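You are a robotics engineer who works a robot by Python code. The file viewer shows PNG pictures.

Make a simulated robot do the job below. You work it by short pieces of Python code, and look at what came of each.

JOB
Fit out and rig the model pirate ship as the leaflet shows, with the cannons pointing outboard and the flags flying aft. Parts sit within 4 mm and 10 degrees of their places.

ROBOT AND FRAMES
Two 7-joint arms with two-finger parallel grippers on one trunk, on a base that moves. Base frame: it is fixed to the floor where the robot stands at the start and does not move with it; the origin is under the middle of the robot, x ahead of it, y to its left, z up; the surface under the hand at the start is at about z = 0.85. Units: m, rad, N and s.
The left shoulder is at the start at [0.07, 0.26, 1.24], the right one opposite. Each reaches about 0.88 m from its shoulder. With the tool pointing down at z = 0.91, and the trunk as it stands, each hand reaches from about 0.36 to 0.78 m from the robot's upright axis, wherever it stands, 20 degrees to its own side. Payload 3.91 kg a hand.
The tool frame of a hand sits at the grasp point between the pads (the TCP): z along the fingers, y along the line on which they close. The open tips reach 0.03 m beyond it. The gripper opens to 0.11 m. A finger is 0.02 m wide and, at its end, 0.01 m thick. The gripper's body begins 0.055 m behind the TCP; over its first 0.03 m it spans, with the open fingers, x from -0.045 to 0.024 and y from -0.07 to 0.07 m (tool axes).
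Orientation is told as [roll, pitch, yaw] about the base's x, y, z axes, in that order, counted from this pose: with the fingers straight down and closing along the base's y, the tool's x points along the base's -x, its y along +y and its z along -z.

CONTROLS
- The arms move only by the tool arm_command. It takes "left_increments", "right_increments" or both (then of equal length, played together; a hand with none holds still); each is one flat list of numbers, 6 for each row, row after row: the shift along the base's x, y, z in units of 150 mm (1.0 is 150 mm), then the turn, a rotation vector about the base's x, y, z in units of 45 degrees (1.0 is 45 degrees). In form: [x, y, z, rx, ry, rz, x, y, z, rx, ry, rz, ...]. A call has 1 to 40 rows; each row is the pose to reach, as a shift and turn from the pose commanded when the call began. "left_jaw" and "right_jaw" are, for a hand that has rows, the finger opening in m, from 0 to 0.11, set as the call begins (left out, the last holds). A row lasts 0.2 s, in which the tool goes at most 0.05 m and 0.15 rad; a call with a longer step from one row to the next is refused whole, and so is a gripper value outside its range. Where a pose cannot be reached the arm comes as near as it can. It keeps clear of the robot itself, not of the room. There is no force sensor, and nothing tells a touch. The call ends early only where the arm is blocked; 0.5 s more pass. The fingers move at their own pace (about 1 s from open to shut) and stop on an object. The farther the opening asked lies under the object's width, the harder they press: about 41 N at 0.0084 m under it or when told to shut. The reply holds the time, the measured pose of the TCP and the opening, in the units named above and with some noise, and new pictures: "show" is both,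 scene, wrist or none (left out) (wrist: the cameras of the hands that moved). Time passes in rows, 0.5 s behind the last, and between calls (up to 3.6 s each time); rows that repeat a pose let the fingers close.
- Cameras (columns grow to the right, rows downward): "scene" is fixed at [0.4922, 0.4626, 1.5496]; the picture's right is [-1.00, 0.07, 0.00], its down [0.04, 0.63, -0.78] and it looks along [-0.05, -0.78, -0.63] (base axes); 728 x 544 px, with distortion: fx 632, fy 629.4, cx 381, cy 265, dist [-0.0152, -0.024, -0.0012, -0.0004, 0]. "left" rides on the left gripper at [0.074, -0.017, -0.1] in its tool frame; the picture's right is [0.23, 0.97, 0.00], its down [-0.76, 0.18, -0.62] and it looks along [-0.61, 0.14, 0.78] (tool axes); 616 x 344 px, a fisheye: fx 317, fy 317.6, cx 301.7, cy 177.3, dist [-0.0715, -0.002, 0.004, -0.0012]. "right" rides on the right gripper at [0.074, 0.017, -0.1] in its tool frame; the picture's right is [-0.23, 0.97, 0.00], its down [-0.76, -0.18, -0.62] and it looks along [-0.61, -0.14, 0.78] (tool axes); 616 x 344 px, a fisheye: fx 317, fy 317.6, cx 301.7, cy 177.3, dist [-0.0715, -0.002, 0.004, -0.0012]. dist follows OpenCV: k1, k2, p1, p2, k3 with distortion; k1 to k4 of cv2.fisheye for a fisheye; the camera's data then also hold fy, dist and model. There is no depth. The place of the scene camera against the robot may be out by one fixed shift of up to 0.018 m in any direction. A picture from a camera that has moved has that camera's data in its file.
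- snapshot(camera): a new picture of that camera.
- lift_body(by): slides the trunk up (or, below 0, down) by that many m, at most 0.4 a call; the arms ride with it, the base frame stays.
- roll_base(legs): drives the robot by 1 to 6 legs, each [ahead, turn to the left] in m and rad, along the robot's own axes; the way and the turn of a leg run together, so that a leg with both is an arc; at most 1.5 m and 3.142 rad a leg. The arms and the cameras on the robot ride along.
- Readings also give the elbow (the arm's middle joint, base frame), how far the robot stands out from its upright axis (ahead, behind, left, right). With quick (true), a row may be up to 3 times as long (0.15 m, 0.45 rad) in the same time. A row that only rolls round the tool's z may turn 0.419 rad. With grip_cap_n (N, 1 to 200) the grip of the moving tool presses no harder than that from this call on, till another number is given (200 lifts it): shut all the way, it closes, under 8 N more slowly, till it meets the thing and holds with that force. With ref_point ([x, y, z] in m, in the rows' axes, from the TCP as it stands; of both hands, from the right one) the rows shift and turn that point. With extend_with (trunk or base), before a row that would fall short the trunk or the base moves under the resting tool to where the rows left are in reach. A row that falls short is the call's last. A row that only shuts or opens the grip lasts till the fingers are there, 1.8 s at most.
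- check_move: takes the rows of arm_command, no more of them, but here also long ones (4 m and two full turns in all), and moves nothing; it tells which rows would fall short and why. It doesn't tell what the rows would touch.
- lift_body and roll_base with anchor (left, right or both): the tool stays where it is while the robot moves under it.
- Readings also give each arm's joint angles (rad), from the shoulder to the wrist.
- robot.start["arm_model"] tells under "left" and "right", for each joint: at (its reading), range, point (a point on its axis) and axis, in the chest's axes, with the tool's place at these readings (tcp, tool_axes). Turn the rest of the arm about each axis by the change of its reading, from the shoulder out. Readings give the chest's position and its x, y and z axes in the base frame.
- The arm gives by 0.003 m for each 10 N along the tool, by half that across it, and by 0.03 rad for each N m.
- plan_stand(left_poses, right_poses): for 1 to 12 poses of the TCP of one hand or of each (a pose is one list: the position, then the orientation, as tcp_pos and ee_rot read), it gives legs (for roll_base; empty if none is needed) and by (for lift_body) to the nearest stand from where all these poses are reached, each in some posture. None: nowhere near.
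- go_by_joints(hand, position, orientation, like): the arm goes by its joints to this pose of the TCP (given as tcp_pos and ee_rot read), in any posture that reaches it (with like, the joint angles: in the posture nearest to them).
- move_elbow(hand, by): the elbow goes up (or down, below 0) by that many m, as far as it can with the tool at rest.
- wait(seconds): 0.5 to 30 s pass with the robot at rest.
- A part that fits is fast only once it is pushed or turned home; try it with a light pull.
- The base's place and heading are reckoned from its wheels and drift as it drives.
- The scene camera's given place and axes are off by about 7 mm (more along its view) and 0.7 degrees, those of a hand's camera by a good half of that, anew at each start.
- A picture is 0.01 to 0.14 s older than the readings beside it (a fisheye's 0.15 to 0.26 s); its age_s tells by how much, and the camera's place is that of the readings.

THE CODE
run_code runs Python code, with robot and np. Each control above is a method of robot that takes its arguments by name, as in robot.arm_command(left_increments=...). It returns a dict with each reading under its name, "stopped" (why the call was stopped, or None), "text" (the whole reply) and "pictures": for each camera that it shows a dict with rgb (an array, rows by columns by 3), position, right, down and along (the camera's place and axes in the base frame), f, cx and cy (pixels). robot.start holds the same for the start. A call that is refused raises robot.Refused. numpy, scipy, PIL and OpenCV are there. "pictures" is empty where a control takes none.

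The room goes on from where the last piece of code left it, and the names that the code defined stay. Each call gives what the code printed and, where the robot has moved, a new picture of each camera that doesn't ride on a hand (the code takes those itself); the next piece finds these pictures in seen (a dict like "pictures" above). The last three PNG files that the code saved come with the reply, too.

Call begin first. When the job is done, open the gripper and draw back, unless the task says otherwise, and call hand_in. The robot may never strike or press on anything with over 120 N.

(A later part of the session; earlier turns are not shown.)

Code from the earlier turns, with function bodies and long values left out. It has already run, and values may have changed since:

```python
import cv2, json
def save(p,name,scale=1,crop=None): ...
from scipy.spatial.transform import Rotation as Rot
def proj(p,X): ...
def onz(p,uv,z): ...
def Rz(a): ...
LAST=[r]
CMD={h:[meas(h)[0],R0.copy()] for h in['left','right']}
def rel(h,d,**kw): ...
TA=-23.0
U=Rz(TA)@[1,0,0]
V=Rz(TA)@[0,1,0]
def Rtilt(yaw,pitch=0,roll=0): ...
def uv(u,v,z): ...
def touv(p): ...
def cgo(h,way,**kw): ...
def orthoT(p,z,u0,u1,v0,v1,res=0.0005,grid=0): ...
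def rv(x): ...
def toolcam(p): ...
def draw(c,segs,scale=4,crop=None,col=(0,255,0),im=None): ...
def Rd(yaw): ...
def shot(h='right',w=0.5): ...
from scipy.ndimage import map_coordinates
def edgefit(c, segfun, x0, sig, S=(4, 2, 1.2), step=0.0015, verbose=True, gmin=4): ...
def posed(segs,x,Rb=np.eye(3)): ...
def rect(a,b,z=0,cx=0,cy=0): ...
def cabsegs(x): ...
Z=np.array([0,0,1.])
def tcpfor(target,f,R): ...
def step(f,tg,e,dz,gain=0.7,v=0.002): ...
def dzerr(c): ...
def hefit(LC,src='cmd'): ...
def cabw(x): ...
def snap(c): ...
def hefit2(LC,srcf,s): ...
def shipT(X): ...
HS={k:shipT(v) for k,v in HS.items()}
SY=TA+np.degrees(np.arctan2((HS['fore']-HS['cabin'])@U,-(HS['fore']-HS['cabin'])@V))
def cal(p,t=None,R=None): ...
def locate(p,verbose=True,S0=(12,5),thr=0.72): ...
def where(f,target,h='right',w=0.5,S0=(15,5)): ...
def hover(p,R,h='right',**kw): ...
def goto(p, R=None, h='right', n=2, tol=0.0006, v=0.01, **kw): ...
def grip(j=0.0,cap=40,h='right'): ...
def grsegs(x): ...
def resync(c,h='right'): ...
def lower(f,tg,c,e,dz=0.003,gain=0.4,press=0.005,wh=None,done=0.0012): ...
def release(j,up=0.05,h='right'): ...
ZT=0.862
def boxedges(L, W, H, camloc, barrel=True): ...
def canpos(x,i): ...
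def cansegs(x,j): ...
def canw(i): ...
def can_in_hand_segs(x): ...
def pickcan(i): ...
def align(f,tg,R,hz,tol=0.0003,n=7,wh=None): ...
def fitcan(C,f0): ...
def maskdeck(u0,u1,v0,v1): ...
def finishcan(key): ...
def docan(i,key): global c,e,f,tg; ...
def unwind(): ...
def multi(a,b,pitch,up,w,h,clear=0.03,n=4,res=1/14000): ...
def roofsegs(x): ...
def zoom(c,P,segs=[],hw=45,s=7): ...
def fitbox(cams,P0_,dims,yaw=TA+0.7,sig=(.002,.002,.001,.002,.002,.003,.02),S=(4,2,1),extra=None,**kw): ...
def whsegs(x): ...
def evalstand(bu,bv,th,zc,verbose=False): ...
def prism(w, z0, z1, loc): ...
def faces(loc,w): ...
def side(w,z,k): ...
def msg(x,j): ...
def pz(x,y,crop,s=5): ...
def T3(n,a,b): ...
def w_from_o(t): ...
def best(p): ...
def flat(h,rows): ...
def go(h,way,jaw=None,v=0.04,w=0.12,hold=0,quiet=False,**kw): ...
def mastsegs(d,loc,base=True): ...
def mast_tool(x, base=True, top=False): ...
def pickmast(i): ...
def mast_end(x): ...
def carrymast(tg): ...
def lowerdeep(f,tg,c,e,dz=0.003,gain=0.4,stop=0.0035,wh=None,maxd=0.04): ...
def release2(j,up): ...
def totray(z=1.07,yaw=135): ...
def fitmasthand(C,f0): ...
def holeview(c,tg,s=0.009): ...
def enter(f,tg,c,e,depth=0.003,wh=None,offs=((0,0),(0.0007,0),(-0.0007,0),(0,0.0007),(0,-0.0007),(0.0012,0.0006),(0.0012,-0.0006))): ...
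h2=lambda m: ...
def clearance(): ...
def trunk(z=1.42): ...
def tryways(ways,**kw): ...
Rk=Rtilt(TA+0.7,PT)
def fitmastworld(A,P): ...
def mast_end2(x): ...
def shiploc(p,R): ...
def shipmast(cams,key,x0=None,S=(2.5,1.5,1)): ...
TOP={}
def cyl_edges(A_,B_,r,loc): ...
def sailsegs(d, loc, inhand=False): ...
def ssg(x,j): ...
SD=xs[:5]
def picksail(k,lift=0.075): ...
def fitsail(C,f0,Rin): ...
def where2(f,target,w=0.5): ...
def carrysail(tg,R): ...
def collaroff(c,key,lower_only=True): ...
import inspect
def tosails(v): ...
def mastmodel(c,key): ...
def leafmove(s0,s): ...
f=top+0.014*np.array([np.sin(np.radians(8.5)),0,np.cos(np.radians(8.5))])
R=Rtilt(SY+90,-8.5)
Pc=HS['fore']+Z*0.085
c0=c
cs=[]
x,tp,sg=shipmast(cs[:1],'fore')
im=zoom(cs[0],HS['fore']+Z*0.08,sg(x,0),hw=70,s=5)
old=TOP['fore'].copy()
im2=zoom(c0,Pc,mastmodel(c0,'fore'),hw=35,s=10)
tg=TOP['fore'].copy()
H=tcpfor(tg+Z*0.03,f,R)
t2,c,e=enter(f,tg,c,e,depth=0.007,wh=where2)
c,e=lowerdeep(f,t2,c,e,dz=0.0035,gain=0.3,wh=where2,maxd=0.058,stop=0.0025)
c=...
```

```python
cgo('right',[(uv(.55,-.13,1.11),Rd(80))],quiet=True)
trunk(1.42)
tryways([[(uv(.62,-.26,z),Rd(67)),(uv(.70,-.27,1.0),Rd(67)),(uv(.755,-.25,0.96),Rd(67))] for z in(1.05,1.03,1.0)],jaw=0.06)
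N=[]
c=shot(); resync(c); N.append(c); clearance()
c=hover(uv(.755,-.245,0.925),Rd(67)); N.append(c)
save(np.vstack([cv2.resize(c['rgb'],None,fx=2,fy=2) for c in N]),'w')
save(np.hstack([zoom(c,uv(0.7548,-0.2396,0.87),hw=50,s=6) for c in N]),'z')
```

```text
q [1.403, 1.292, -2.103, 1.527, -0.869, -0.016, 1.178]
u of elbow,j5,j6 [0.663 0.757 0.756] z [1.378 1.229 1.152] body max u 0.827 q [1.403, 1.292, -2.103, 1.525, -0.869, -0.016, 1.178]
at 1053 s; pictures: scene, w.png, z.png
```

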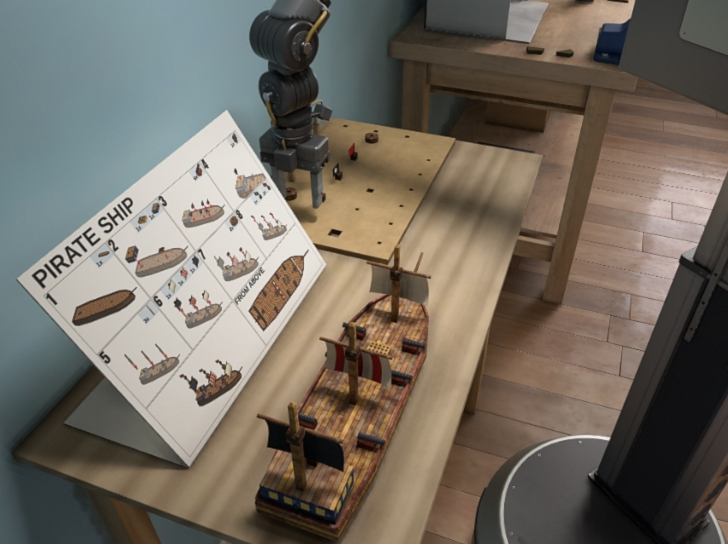

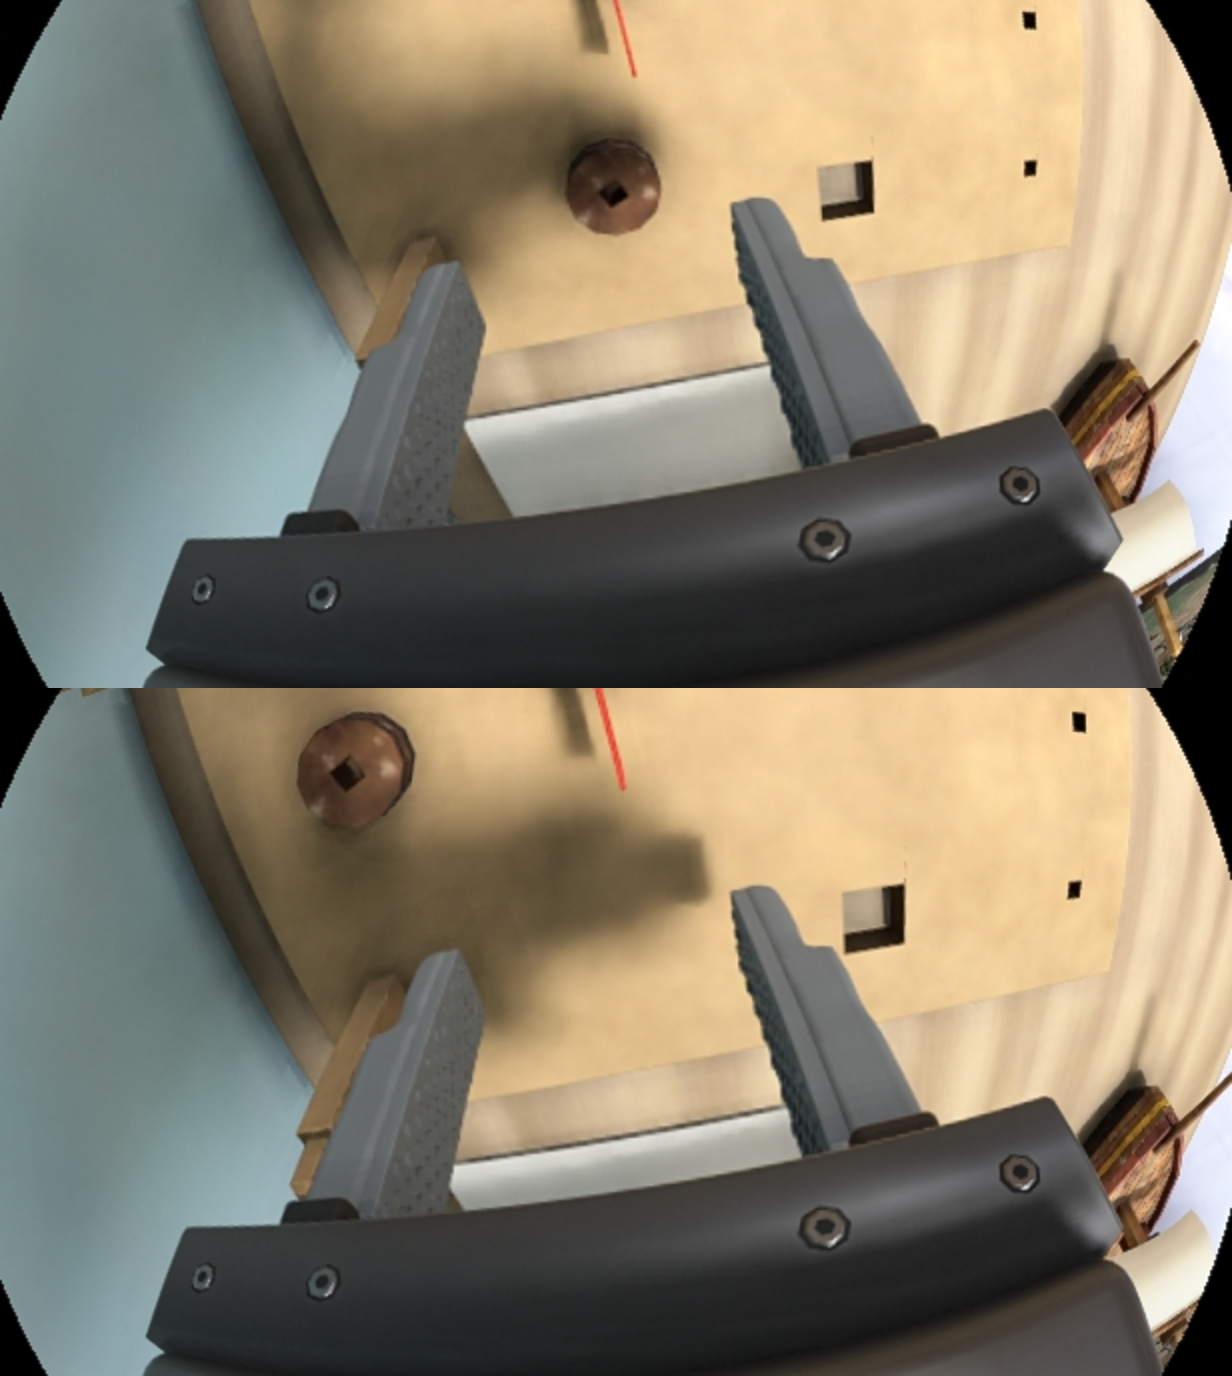

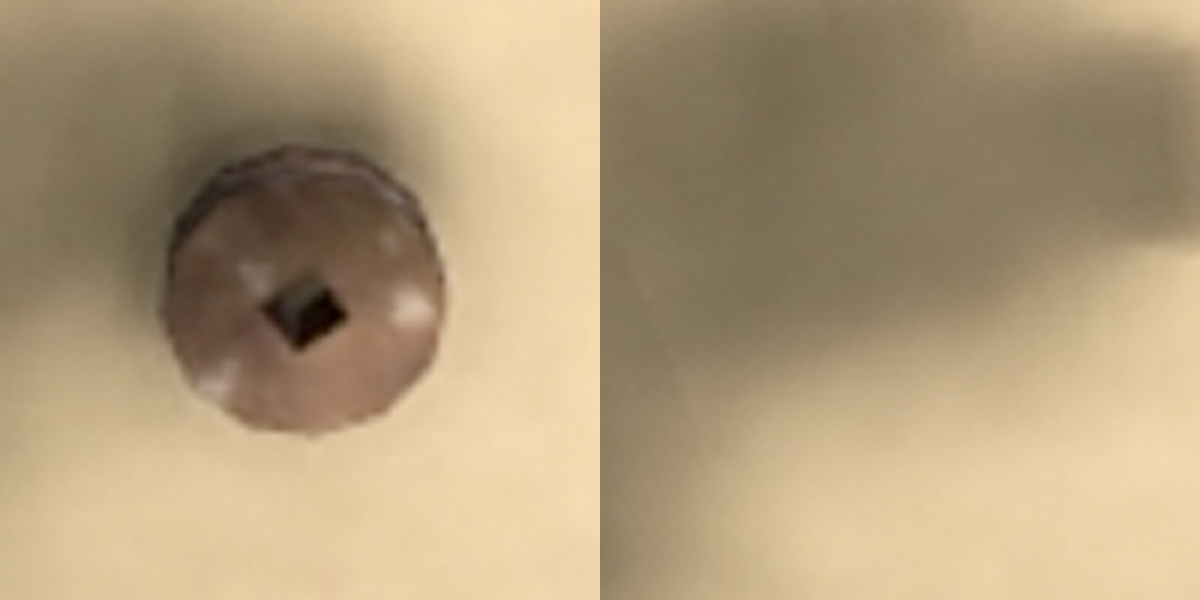

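```python
print(LAST[0]['text'])
for c in N: print(touv(c['tool'][0]),touv(c['cmd'][0]),c['q'],c['jaw'],c['age_s'])
print(touv(onz(N[0],(613/2,193/2),0.874)),touv(onz(N[1],(346/2,(774-688)/2),0.874)))
```

```text
time_s: 1052.6
left_tcp_pos: [0.0978, 0.2829, 1.3506]
left_ee_rot: [0.001, 0.0, 2.105]
left_gripper_width: 0.11
left_joint angles: [2.606, 0.935, -2.128, 2.368, -1.393, 0.625, -1.822]
left_elbow: [-0.1289, 0.3765, 1.619]
right_tcp_pos: [0.5974, -0.5207, 0.9263]
right_ee_rot: [0.003, 0.006, 1.168]
right_gripper_width: 0.0604
right_joint angles: [1.3, 1.216, -2.105, 1.443, -0.782, -0.002, 1.19]
right_elbow: [0.46, -0.6139, 1.3604]
trunk travel left (down, up): [-0.926, 0.014]
robot x, y, heading: [-0.0317, -0.1968, 0.536]
stands out: [0.433, 0.284, 0.626, 0.675]
chest position: [-0.0318, -0.201, 1.4158]
chest axes: [[0.8609, 0.5087, -0.0001], [-0.5087, 0.8609, 0.0], [0.0001, 0.0001, 1.0]]
[ 0.7566 -0.2488  0.9612] [ 0.755 -0.25   0.96 ] [1.403, 1.292, -2.103, 1.525, -0.869, -0.016, 1.178] 0.0604 0.189
[ 0.7538 -0.2446  0.9259] [ 0.755 -0.245  0.925] [1.3, 1.216, -2.105, 1.443, -0.782, -0.002, 1.19] 0.0604 0.188
[ 0.7544 -0.2401  0.874 ] [ 0.8057 -0.2996  0.874 ]
at 1053 s; pictures: none, as the robot has not moved
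```

```python
rel('right',Z*0.07,v=0.015,hold=2,quiet=True)
M=[]
cgo('right',[(uv(.75,-.30,1.0),Rtilt(20,-6)),(uv(.77,-.30,0.99),Rk)],quiet=True,v=0.025,hold=2)
c=shot(); resync(c); M.append(c); clearance()
c=hover(uv(.77,-.40,0.99),Rk,v=0.025); M.append(c)
save(np.vstack([cv2.resize(c['rgb'],None,fx=2,fy=2) for c in M]),'w')
NP=uv(0.8057,-0.2996,0.87)
save(np.hstack([zoom(c,NP,hw=40,s=6) for c in [N[1]]+M]),'z')
```

```text
u of elbow,j5,j6 [0.638 0.736 0.733] z [1.391 1.254 1.177] body max u 0.805 q [1.398, 1.484, -2.028, 1.693, -0.857, -0.271, 2.672]
at 1060 s; pictures: scene, w.png, z.png
```

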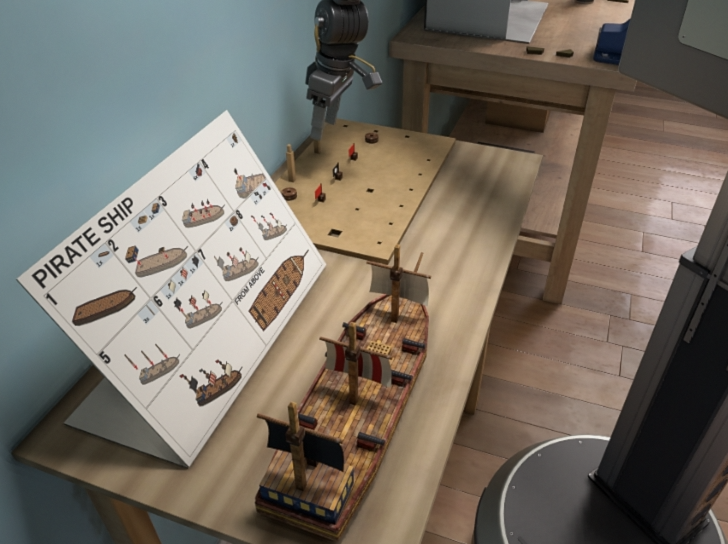

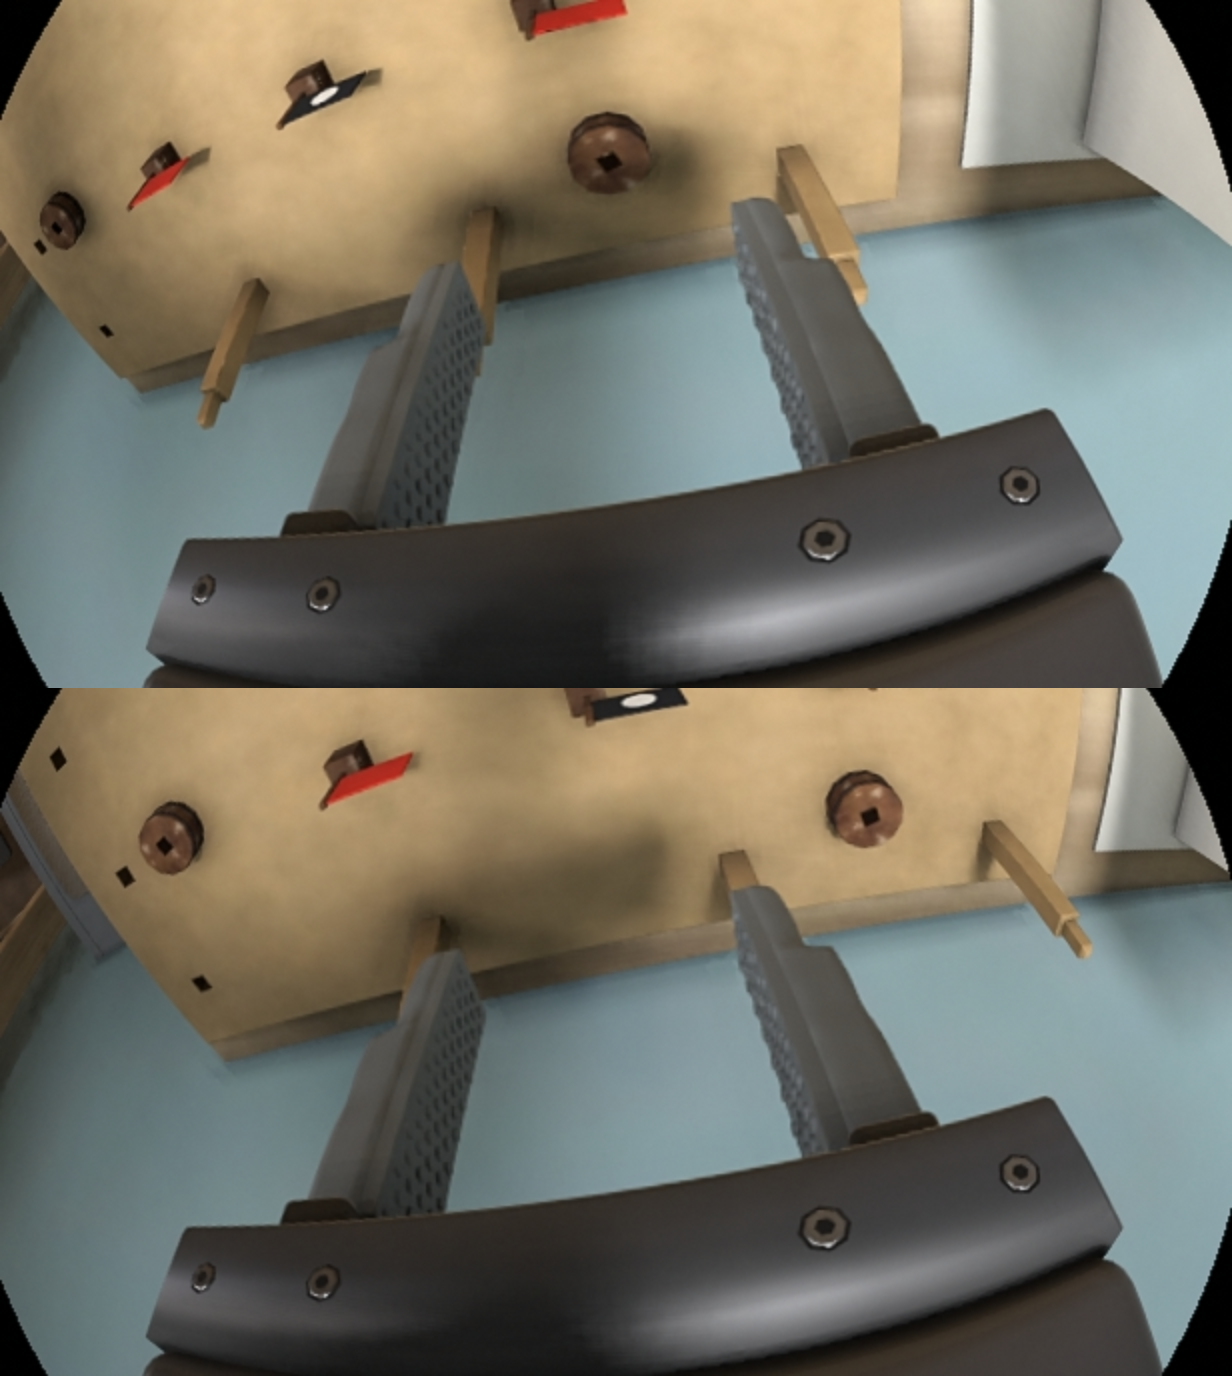

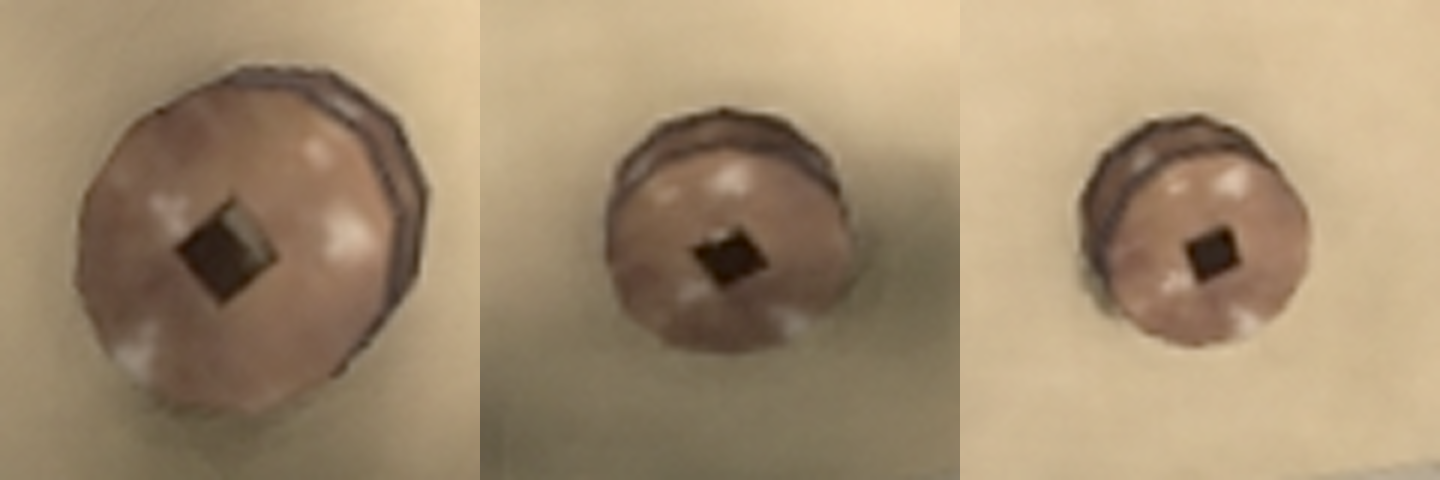

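```python
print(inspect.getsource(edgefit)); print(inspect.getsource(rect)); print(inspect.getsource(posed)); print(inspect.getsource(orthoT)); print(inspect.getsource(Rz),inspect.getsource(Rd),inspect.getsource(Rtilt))
ims=[orthoT(c,0.874,0.8057-0.022,0.8057+0.022,-0.2996-0.022,-0.2996+0.022,0.0001,0.01) for c in [N[1]]+M]
save(np.hstack(ims),'o')
```

```text
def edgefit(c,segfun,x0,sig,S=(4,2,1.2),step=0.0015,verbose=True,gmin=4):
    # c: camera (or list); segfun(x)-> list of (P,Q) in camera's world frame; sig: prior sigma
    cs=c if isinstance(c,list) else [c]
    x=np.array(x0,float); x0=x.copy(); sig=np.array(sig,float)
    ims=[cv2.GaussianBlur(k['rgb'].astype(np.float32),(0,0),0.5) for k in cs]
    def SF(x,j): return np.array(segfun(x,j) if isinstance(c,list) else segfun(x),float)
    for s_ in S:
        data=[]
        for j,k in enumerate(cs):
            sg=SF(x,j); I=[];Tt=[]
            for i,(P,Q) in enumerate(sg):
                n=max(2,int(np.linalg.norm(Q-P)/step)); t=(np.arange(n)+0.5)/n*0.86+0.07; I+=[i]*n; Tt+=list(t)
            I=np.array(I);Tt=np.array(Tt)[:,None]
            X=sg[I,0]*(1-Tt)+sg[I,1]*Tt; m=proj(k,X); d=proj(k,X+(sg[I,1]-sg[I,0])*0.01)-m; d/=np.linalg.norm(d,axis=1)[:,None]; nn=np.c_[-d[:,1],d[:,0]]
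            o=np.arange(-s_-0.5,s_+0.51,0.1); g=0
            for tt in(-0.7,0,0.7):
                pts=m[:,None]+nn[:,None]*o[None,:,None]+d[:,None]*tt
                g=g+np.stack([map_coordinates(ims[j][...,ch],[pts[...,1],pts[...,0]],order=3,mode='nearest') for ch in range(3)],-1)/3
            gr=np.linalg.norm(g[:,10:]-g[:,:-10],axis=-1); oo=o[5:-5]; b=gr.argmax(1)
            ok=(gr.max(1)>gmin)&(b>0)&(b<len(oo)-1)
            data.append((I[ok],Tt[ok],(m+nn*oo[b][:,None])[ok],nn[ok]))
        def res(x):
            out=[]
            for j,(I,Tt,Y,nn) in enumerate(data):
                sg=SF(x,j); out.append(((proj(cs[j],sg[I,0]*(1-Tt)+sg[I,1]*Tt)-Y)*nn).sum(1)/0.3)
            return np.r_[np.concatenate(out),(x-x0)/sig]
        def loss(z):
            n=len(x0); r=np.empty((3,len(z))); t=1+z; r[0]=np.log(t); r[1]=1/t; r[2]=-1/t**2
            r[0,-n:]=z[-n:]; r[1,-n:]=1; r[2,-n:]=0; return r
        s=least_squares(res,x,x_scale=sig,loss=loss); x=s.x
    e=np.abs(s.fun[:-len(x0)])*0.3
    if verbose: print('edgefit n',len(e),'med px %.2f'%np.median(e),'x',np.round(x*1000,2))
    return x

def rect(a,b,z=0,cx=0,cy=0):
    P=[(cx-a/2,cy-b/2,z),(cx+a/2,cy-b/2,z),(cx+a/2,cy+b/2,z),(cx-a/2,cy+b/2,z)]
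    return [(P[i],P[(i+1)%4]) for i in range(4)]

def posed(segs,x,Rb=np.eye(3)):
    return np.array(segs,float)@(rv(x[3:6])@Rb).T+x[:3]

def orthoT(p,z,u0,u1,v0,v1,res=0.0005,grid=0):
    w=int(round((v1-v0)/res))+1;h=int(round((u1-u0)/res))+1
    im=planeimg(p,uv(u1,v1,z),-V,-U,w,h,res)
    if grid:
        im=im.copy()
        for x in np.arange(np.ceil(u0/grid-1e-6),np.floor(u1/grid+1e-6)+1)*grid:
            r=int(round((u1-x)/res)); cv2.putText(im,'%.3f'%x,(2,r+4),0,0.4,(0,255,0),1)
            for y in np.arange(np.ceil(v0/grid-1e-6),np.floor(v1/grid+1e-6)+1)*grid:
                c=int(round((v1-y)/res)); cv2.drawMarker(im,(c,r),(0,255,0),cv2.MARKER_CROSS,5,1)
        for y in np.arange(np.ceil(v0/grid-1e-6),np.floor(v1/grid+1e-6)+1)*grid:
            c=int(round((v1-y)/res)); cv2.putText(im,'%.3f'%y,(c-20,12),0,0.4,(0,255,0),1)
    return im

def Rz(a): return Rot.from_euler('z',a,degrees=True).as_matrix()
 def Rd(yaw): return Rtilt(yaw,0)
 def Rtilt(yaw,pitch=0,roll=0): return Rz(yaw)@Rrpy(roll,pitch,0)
at 1060 s; pictures: o.png
```

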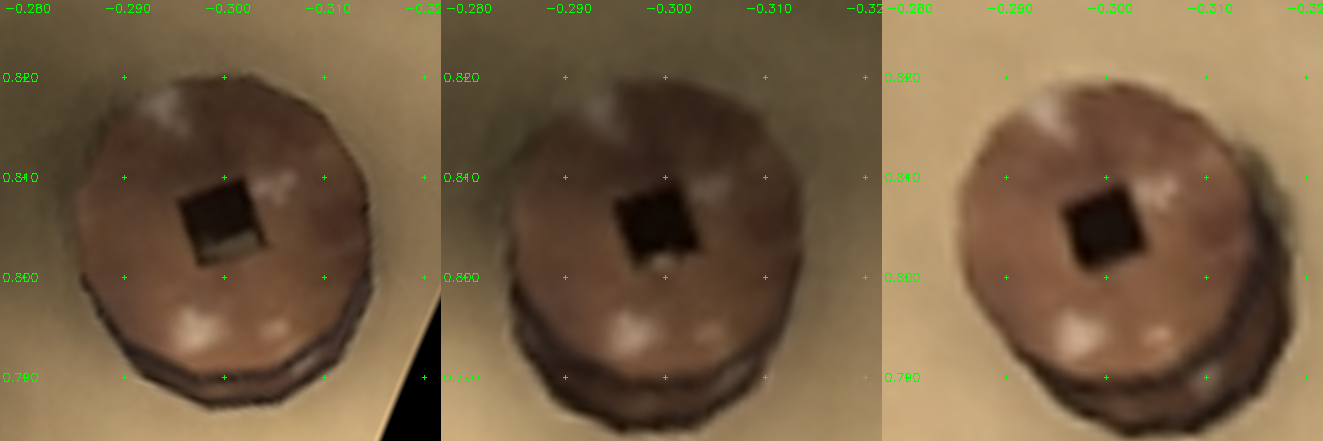

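```python
def holesegs(x): # u,v,z,yaw(rad, rel table),size
    return np.array(rect(x[4],x[4]))@Rz(TA+np.degrees(x[3])).T+uv(x[0],x[1],x[2])
cams=[N[1]]+M
xh=edgefit(cams,lambda x,j:holesegs(x),[0.8054,-0.2996,0.874,np.radians(20),0.007],[.001,.001,.002,.1,.0005],S=(2,1.2,1),step=0.0005)
print(xh,np.degrees(xh[3]))
def radial(c,P,z,r0=0.0125,r1=0.017):
    a=np.radians(np.arange(0,360,2.)); r=np.arange(r0,r1,0.00005)
    X=P[None,None]*[1,1,0]+Z*z+r[None,:,None]*(np.cos(a)[:,None,None]*U+np.sin(a)[:,None,None]*V)
    m=proj(c,X.reshape(-1,3)).reshape(len(a),len(r),2)
    im=np.stack([map_coordinates(c['rgb'][...,k].astype(float),[m[...,1],m[...,0]],order=3) for k in range(3)],-1)
    return np.clip(im,0,255).astype(np.uint8).transpose(1,0,2)
P0=uv(*xh[:3])
ims=[cv2.resize(radial(c,P0,xh[2],0.012,0.018),(1440,240),interpolation=cv2.INTER_CUBIC) for c in cams]+[cv2.resize(radial(N[0],uv(0.7544,-0.2401,0.874),xh[2],0.012,0.018),(1440,240))]
im=np.vstack(ims); im=(255*(im/255.)**0.7).astype(np.uint8)
for k in range(12): cv2.putText(im,str(k*30),(k*120,15),0,0.5,(0,255,0),1); cv2.line(im,(k*120+4,15),(k*120+4,960),(0,255,0),1) if k%3==0 else None
save(im,'r')
```

```text
edgefit n 162 med px 0.20 x [ 805.74 -299.38  872.91  311.43    7.26]
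[ 0.8057 -0.2994  0.8729  0.3114  0.0073] 17.843756220963865
at 1060 s; pictures: r.png
```

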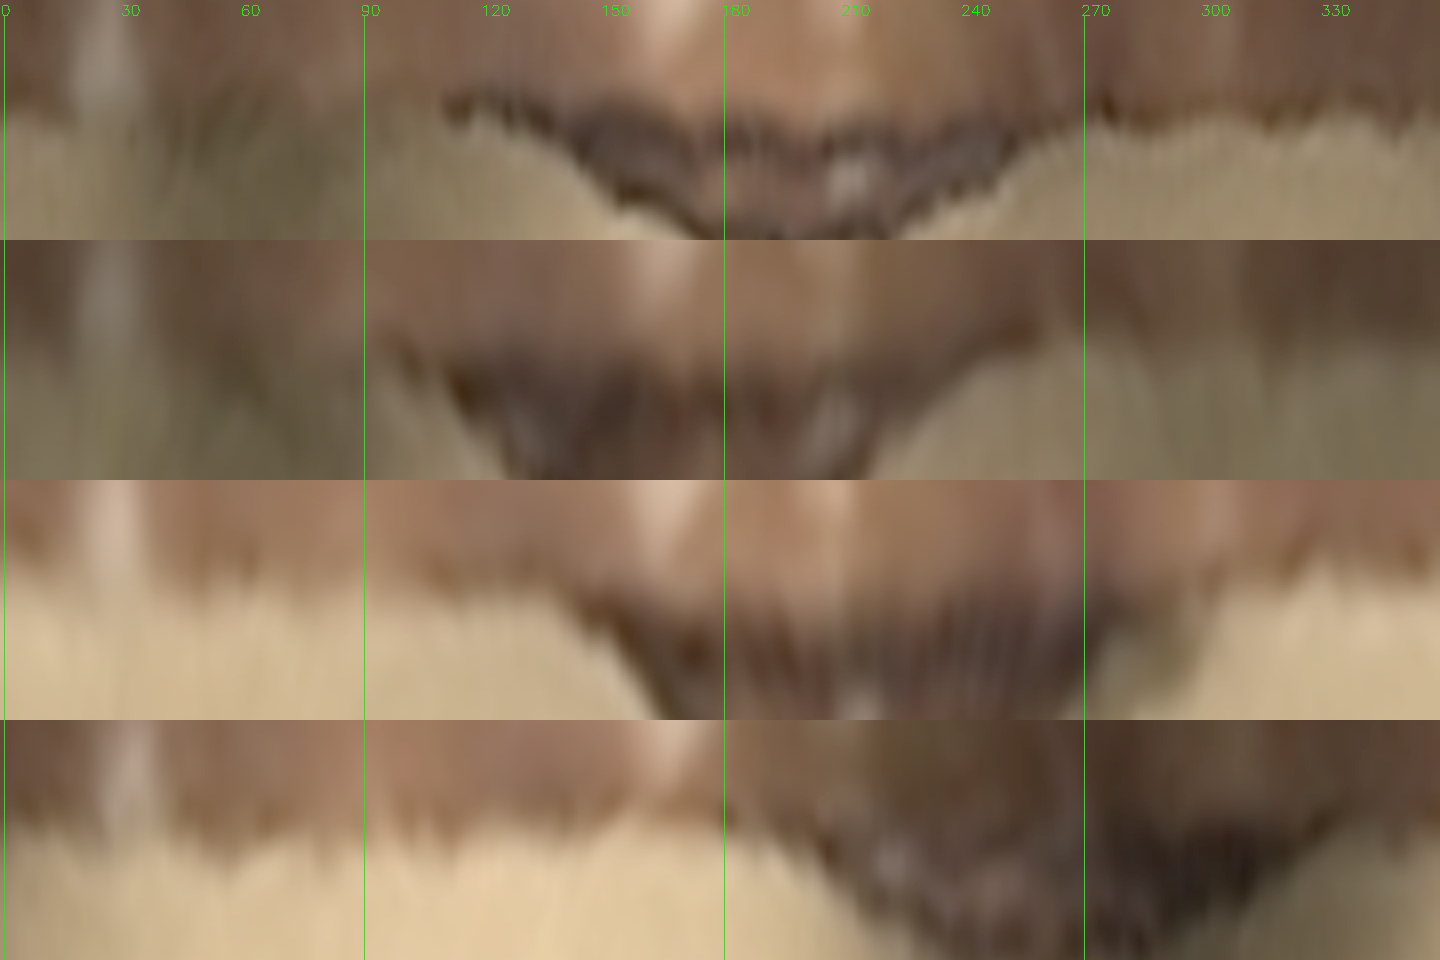

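```python
print(SD); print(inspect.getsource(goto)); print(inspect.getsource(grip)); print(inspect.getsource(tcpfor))
def poly(r,z,n=12,a0=0):
    a=np.radians(a0+np.arange(n+1)*360/n); P=np.c_[r*np.cos(a),r*np.sin(a),np.full(n+1,z)]
    return [(P[i],P[i+1]) for i in range(n)]
def nestsegs(x,outer=True):
    s=rect(0.00726,0.00726)+(poly(0.015,0) if outer else [])
    return np.array(s)@Rz(TA+np.degrees(x[3])).T+uv(x[0],x[1],x[2])
NX=xh[:4].copy()
def nesttcp(x,R): return uv(x[0],x[1],ZT+0.003)-R@[0,0,0.03]+R@[0.0,0,0]
Rn=Rtilt(TA+np.degrees(NX[3])-15,-8)
T=nesttcp(NX,Rn)+U*0.001
cgo('right',[(uv(.78,-.31,0.99),Rn),(T+Z*0.06-U*0.01,Rn)],jaw=0.044,quiet=True,v=0.02)
A=goto(T+Z*0.022,Rn,n=1,v=0.01); resync(A); clearance()
save(draw(A,nestsegs(NX),2),'w'); save(zoom(A,uv(*NX[:3]),nestsegs(NX),hw=45,s=8),'z')
```

```text
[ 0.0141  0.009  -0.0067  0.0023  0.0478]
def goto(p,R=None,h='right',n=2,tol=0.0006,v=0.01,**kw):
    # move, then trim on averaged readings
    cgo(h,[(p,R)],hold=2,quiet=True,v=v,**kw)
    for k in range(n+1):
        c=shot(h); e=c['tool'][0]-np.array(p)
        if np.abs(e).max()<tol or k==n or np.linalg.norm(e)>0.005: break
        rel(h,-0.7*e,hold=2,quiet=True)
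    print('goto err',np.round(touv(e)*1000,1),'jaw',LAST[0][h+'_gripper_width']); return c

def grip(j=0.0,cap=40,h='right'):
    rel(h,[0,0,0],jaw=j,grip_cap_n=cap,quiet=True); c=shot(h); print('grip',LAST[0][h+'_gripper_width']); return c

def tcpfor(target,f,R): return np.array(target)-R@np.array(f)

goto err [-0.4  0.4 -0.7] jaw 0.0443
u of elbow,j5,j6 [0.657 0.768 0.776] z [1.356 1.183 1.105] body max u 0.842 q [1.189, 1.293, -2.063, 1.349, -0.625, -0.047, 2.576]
at 1065 s; pictures: scene, w.png, z.png
```

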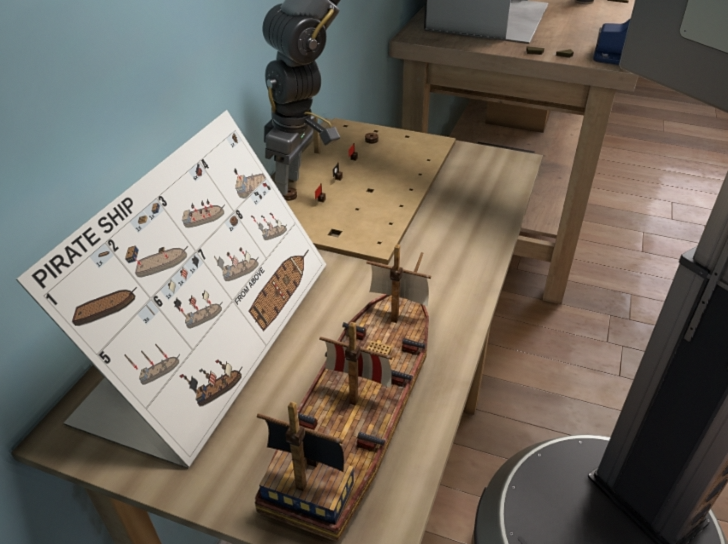

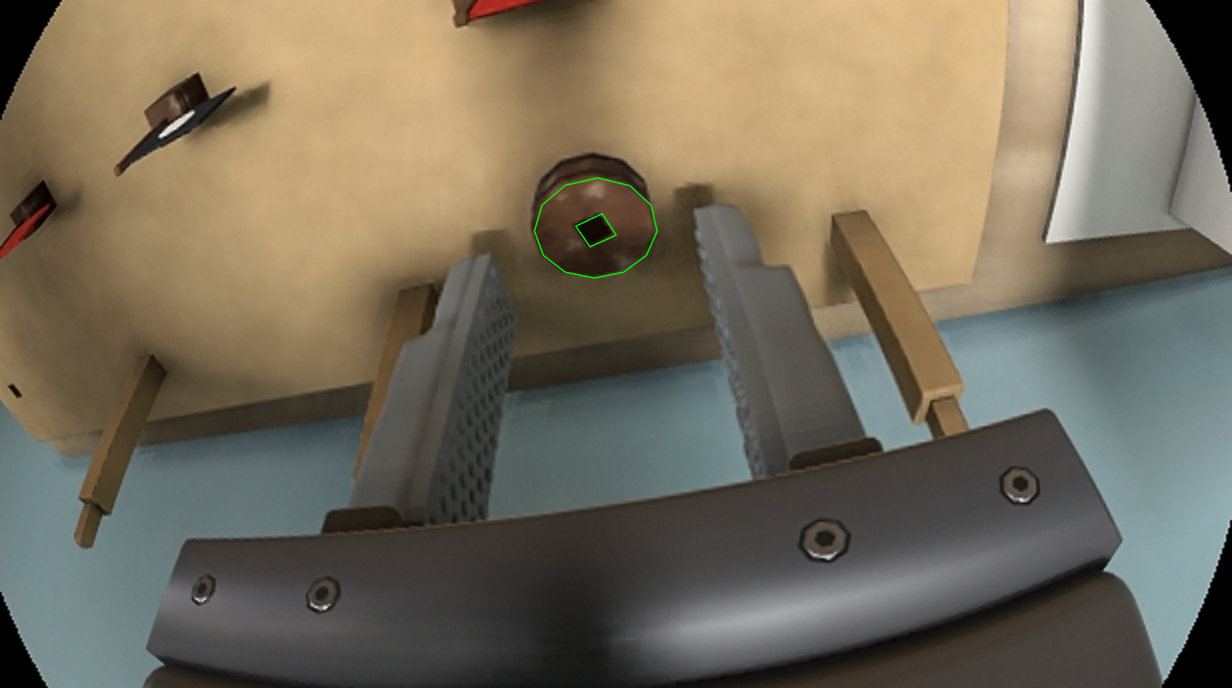

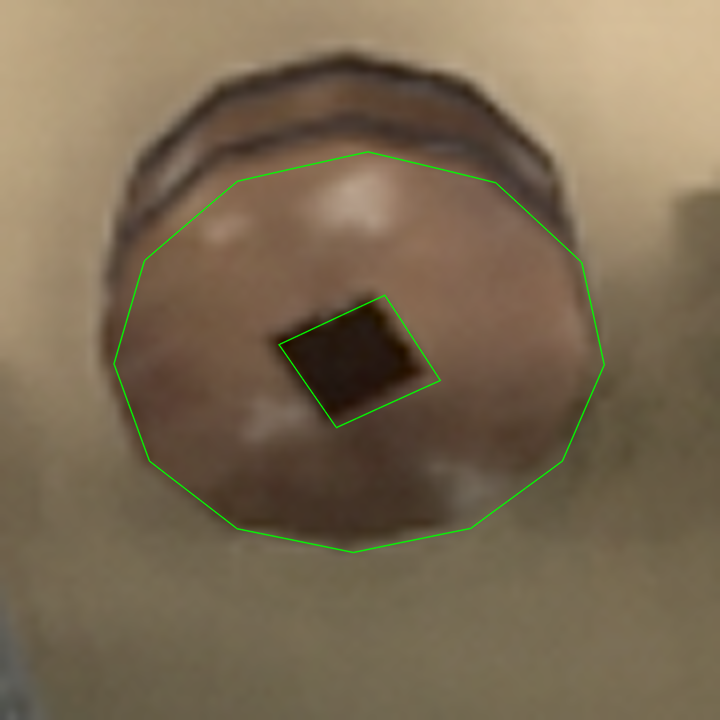

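```python
def refitnest(A,x0):
    x=edgefit(A,nestsegs,x0,[.0015,.0015,.0003,.04],S=(3,1.5,1),step=0.0005,gmin=3); print('nest',x[:3],np.degrees(x[3])); return x
def inhandnest(C,B,x):
    t,Rr=B['tool']; f0=Rr.T@(uv(*x[:3])-t); Rin=Rr.T@Rz(TA+np.degrees(x[3]))
    s=rect(0.00726,0.00726)+poly(0.015,0)
    sg=lambda y: np.array(s)@(Rin@rv([0,0,y[3]])).T+f0+y[:3]
    y=edgefit(toolcam(C),sg,[0,0,0,0],[.001,.0015,.0003,.05],S=(3,1.5,1),step=0.0005,gmin=3)
    R2=Rin@rv([0,0,y[3]]); top=f0+y[:3]
    print('expected',f0*1000,'top',top*1000,'turn',np.degrees(y[3]))
    return top+R2@[0,0,-0.011],R2,sg(y)
x=refitnest(A,NX)
T=nesttcp(x,Rn)+U*0.001
A=goto(T,Rn,v=0.005)
x2=refitnest(A,x)
B=grip(cap=30)
rel('right',Z*0.02,v=0.005,quiet=True); rel('right',Z*0.075-U*0.015,v=0.02,hold=2,quiet=True)
C=shot(); resync(C); print(C['jaw'])
f,R2,sg=inhandnest(C,A,x2); print(f)
save(zoom(toolcam(C),f,sg,hw=50,s=8),'z'); save(B['rgb'],'b',2); save(C['rgb'],'c',2)
```

```text
edgefit n 210 med px 0.22 x [ 804.56 -300.13  873.55  326.65]
nest [ 0.8046 -0.3001  0.8736] 18.715725983343525
goto err [-0.  -0.  -0.1] jaw 0.0443
edgefit n 183 med px 0.14 x [ 804.86 -300.18  873.77  334.95]
nest [ 0.8049 -0.3002  0.8738] 19.191424041022493
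grip 0.0279
0.0279
edgefit n 183 med px 0.12 x [ -0.14  -0.16  -0.17 -15.03]
expected [-0.5047  0.0283 21.095 ] top [-0.6409 -0.1272 20.9296] turn -0.8608900961636804
[ 0.0009 -0.0001  0.0318]
at 1074 s; pictures: scene, z.png, b.png, c.png
```

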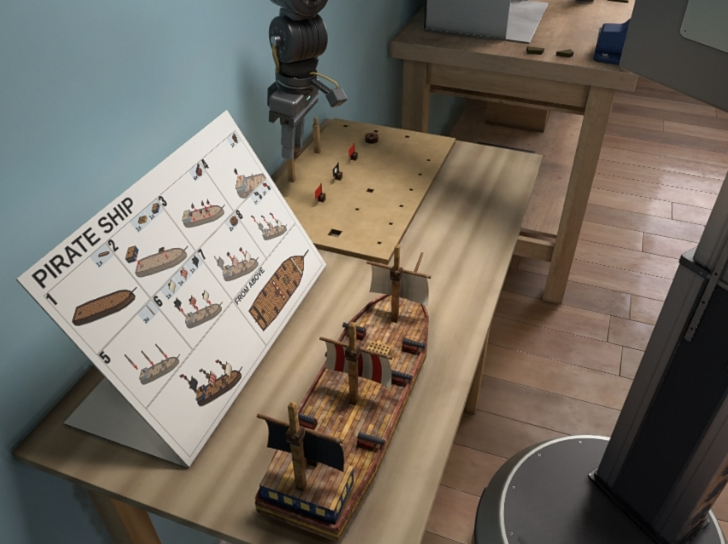

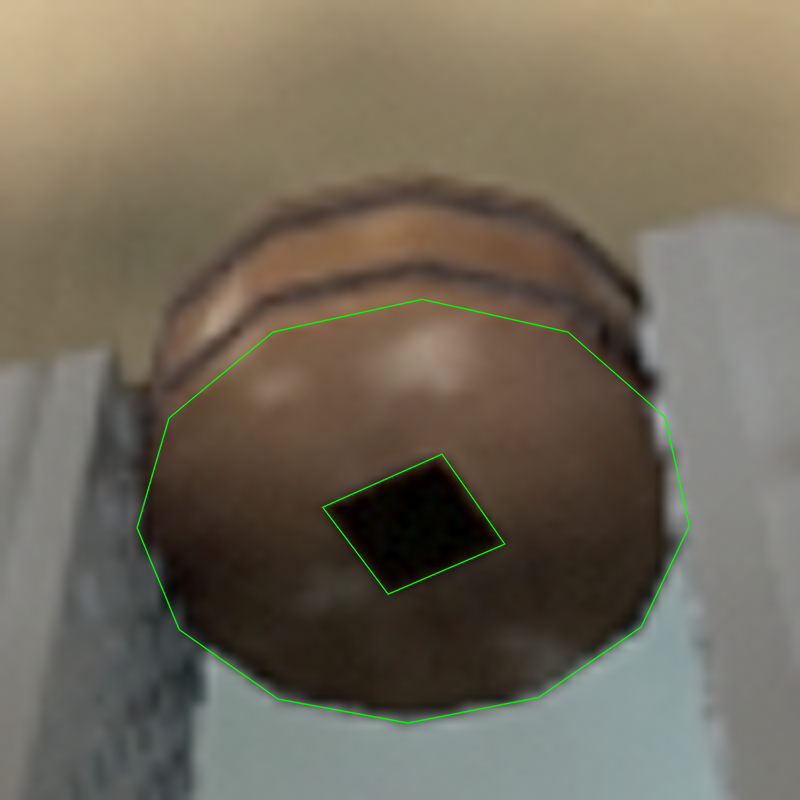

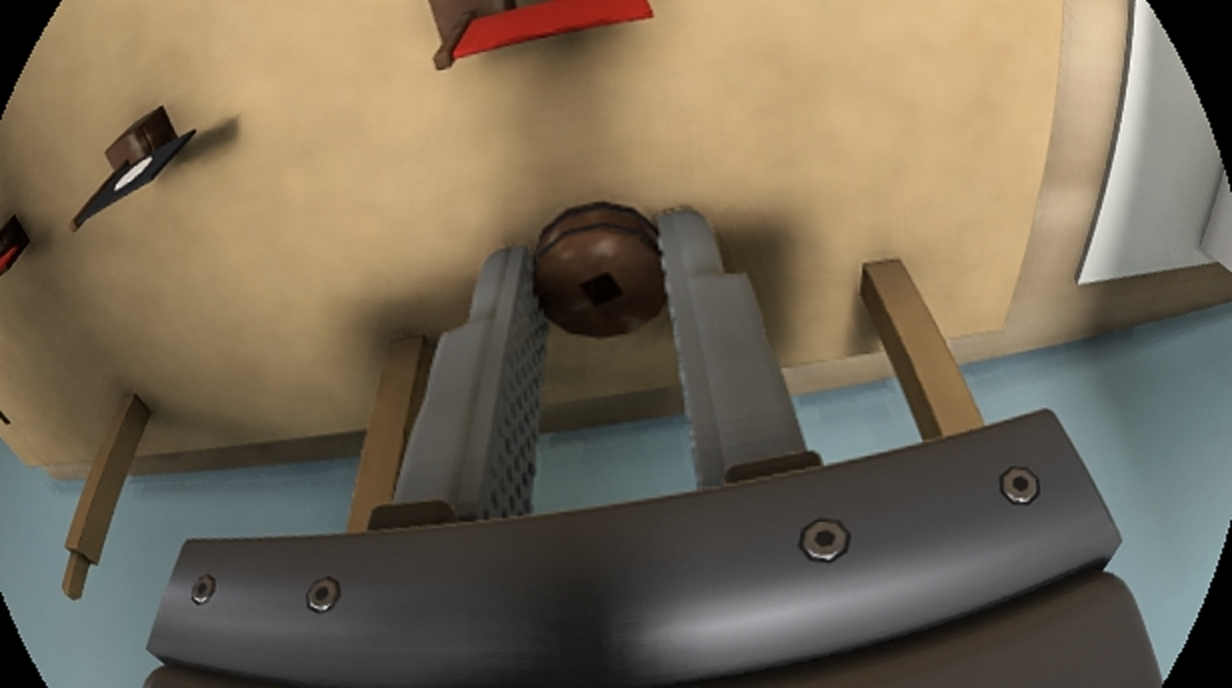

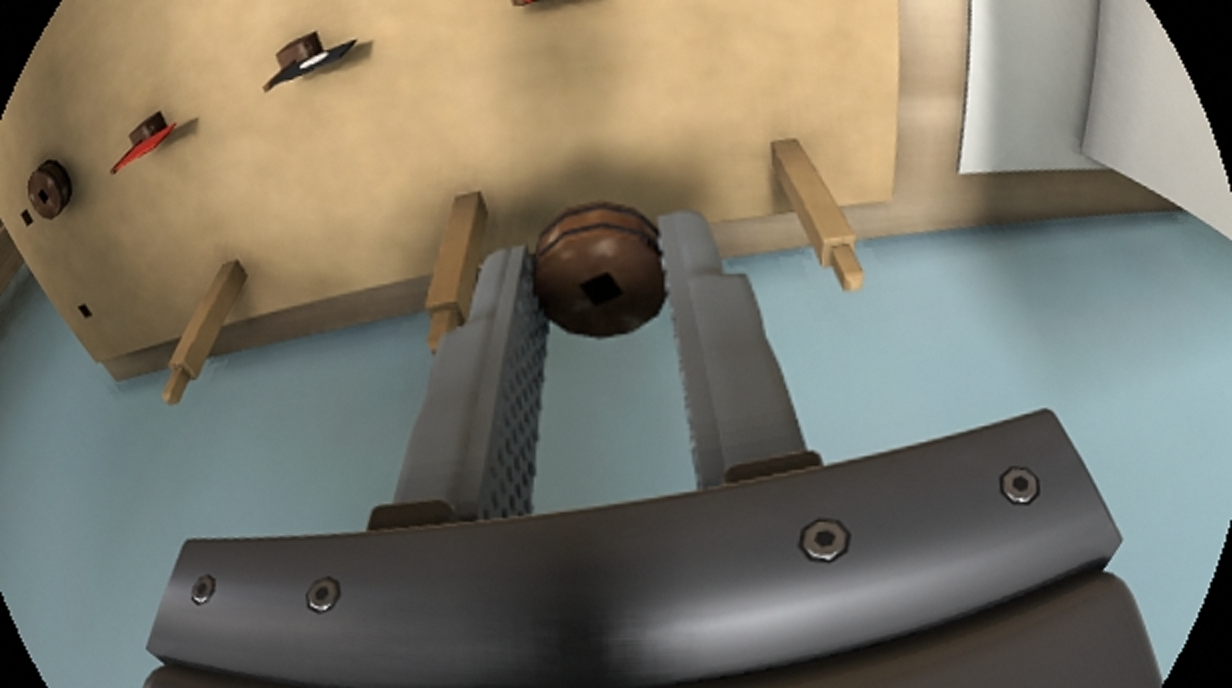

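```python
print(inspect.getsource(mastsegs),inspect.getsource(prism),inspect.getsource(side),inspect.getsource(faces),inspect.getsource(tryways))
f=f+R2@[0,0,-0.001]
R=Rz(SY+90)@R2.T
print(f, np.degrees(Rot.from_matrix(Rtilt(SY+75,-8).T@R).as_rotvec()))
def carry(tg,R,zz=1.10,hz=0.035,dv=0.0):
    u,v,z=touv(tg); H=tcpfor(tg+Z*hz-V*dv,f,R); zz=max(H[2],zz)
    u0,v0,z0=touv(CMD['right'][0]); v0=min(v0,-0.27)
    cgo('right',[(uv(min(u0,0.74),v0,1.03),CMD['right'][1])],quiet=True,v=0.025)
    trunk(1.42)
    tryways([[(uv(0.66,(v0-0.3)/2,z_),(Rtilt(20,-8) if Rot.from_matrix(R@CMD['right'][1].T).magnitude()>1.0 else R)),(uv(0.6,-0.26,z_),R),(uv(0.55,-0.16,zz),R),(uv(0.50,-0.09,zz),R),(uv(touv(H)[0],touv(H)[1],zz),R),(H,R)] for z_ in(1.05,1.03,1.08)],v=0.03,hold=2)
    resync(shot())
tg=TOP['main'].copy()
carry(tg,R,zz=1.10,hz=0.03)
c,e=where2(f,tg)
save(c['rgb'],'w',2)
```

```text
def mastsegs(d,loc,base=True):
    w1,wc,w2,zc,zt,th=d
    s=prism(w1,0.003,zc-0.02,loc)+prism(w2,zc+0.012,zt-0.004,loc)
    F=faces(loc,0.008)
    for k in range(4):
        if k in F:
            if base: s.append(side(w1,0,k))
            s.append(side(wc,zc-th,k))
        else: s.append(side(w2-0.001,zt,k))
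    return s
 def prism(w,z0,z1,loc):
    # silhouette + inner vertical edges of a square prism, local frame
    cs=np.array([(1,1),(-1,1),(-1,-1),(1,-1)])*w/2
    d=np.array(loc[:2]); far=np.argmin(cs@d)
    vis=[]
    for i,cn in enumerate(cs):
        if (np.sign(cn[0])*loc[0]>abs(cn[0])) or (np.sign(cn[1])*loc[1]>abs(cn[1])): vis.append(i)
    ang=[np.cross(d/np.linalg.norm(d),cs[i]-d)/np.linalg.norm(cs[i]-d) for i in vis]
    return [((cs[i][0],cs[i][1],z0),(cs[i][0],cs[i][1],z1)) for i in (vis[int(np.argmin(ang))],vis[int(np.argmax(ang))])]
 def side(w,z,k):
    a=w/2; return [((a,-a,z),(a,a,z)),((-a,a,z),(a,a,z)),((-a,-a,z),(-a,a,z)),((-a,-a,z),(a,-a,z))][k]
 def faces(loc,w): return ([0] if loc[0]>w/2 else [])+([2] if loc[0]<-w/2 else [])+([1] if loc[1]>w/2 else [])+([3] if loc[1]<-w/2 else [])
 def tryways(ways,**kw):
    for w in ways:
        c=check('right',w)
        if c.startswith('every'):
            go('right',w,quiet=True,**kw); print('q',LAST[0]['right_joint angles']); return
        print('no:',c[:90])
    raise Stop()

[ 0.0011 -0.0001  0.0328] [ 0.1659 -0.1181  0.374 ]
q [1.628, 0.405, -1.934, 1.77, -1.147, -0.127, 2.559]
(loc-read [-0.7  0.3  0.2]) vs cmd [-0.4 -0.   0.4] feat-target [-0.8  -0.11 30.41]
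at 1083 s; pictures: scene, w.png
```

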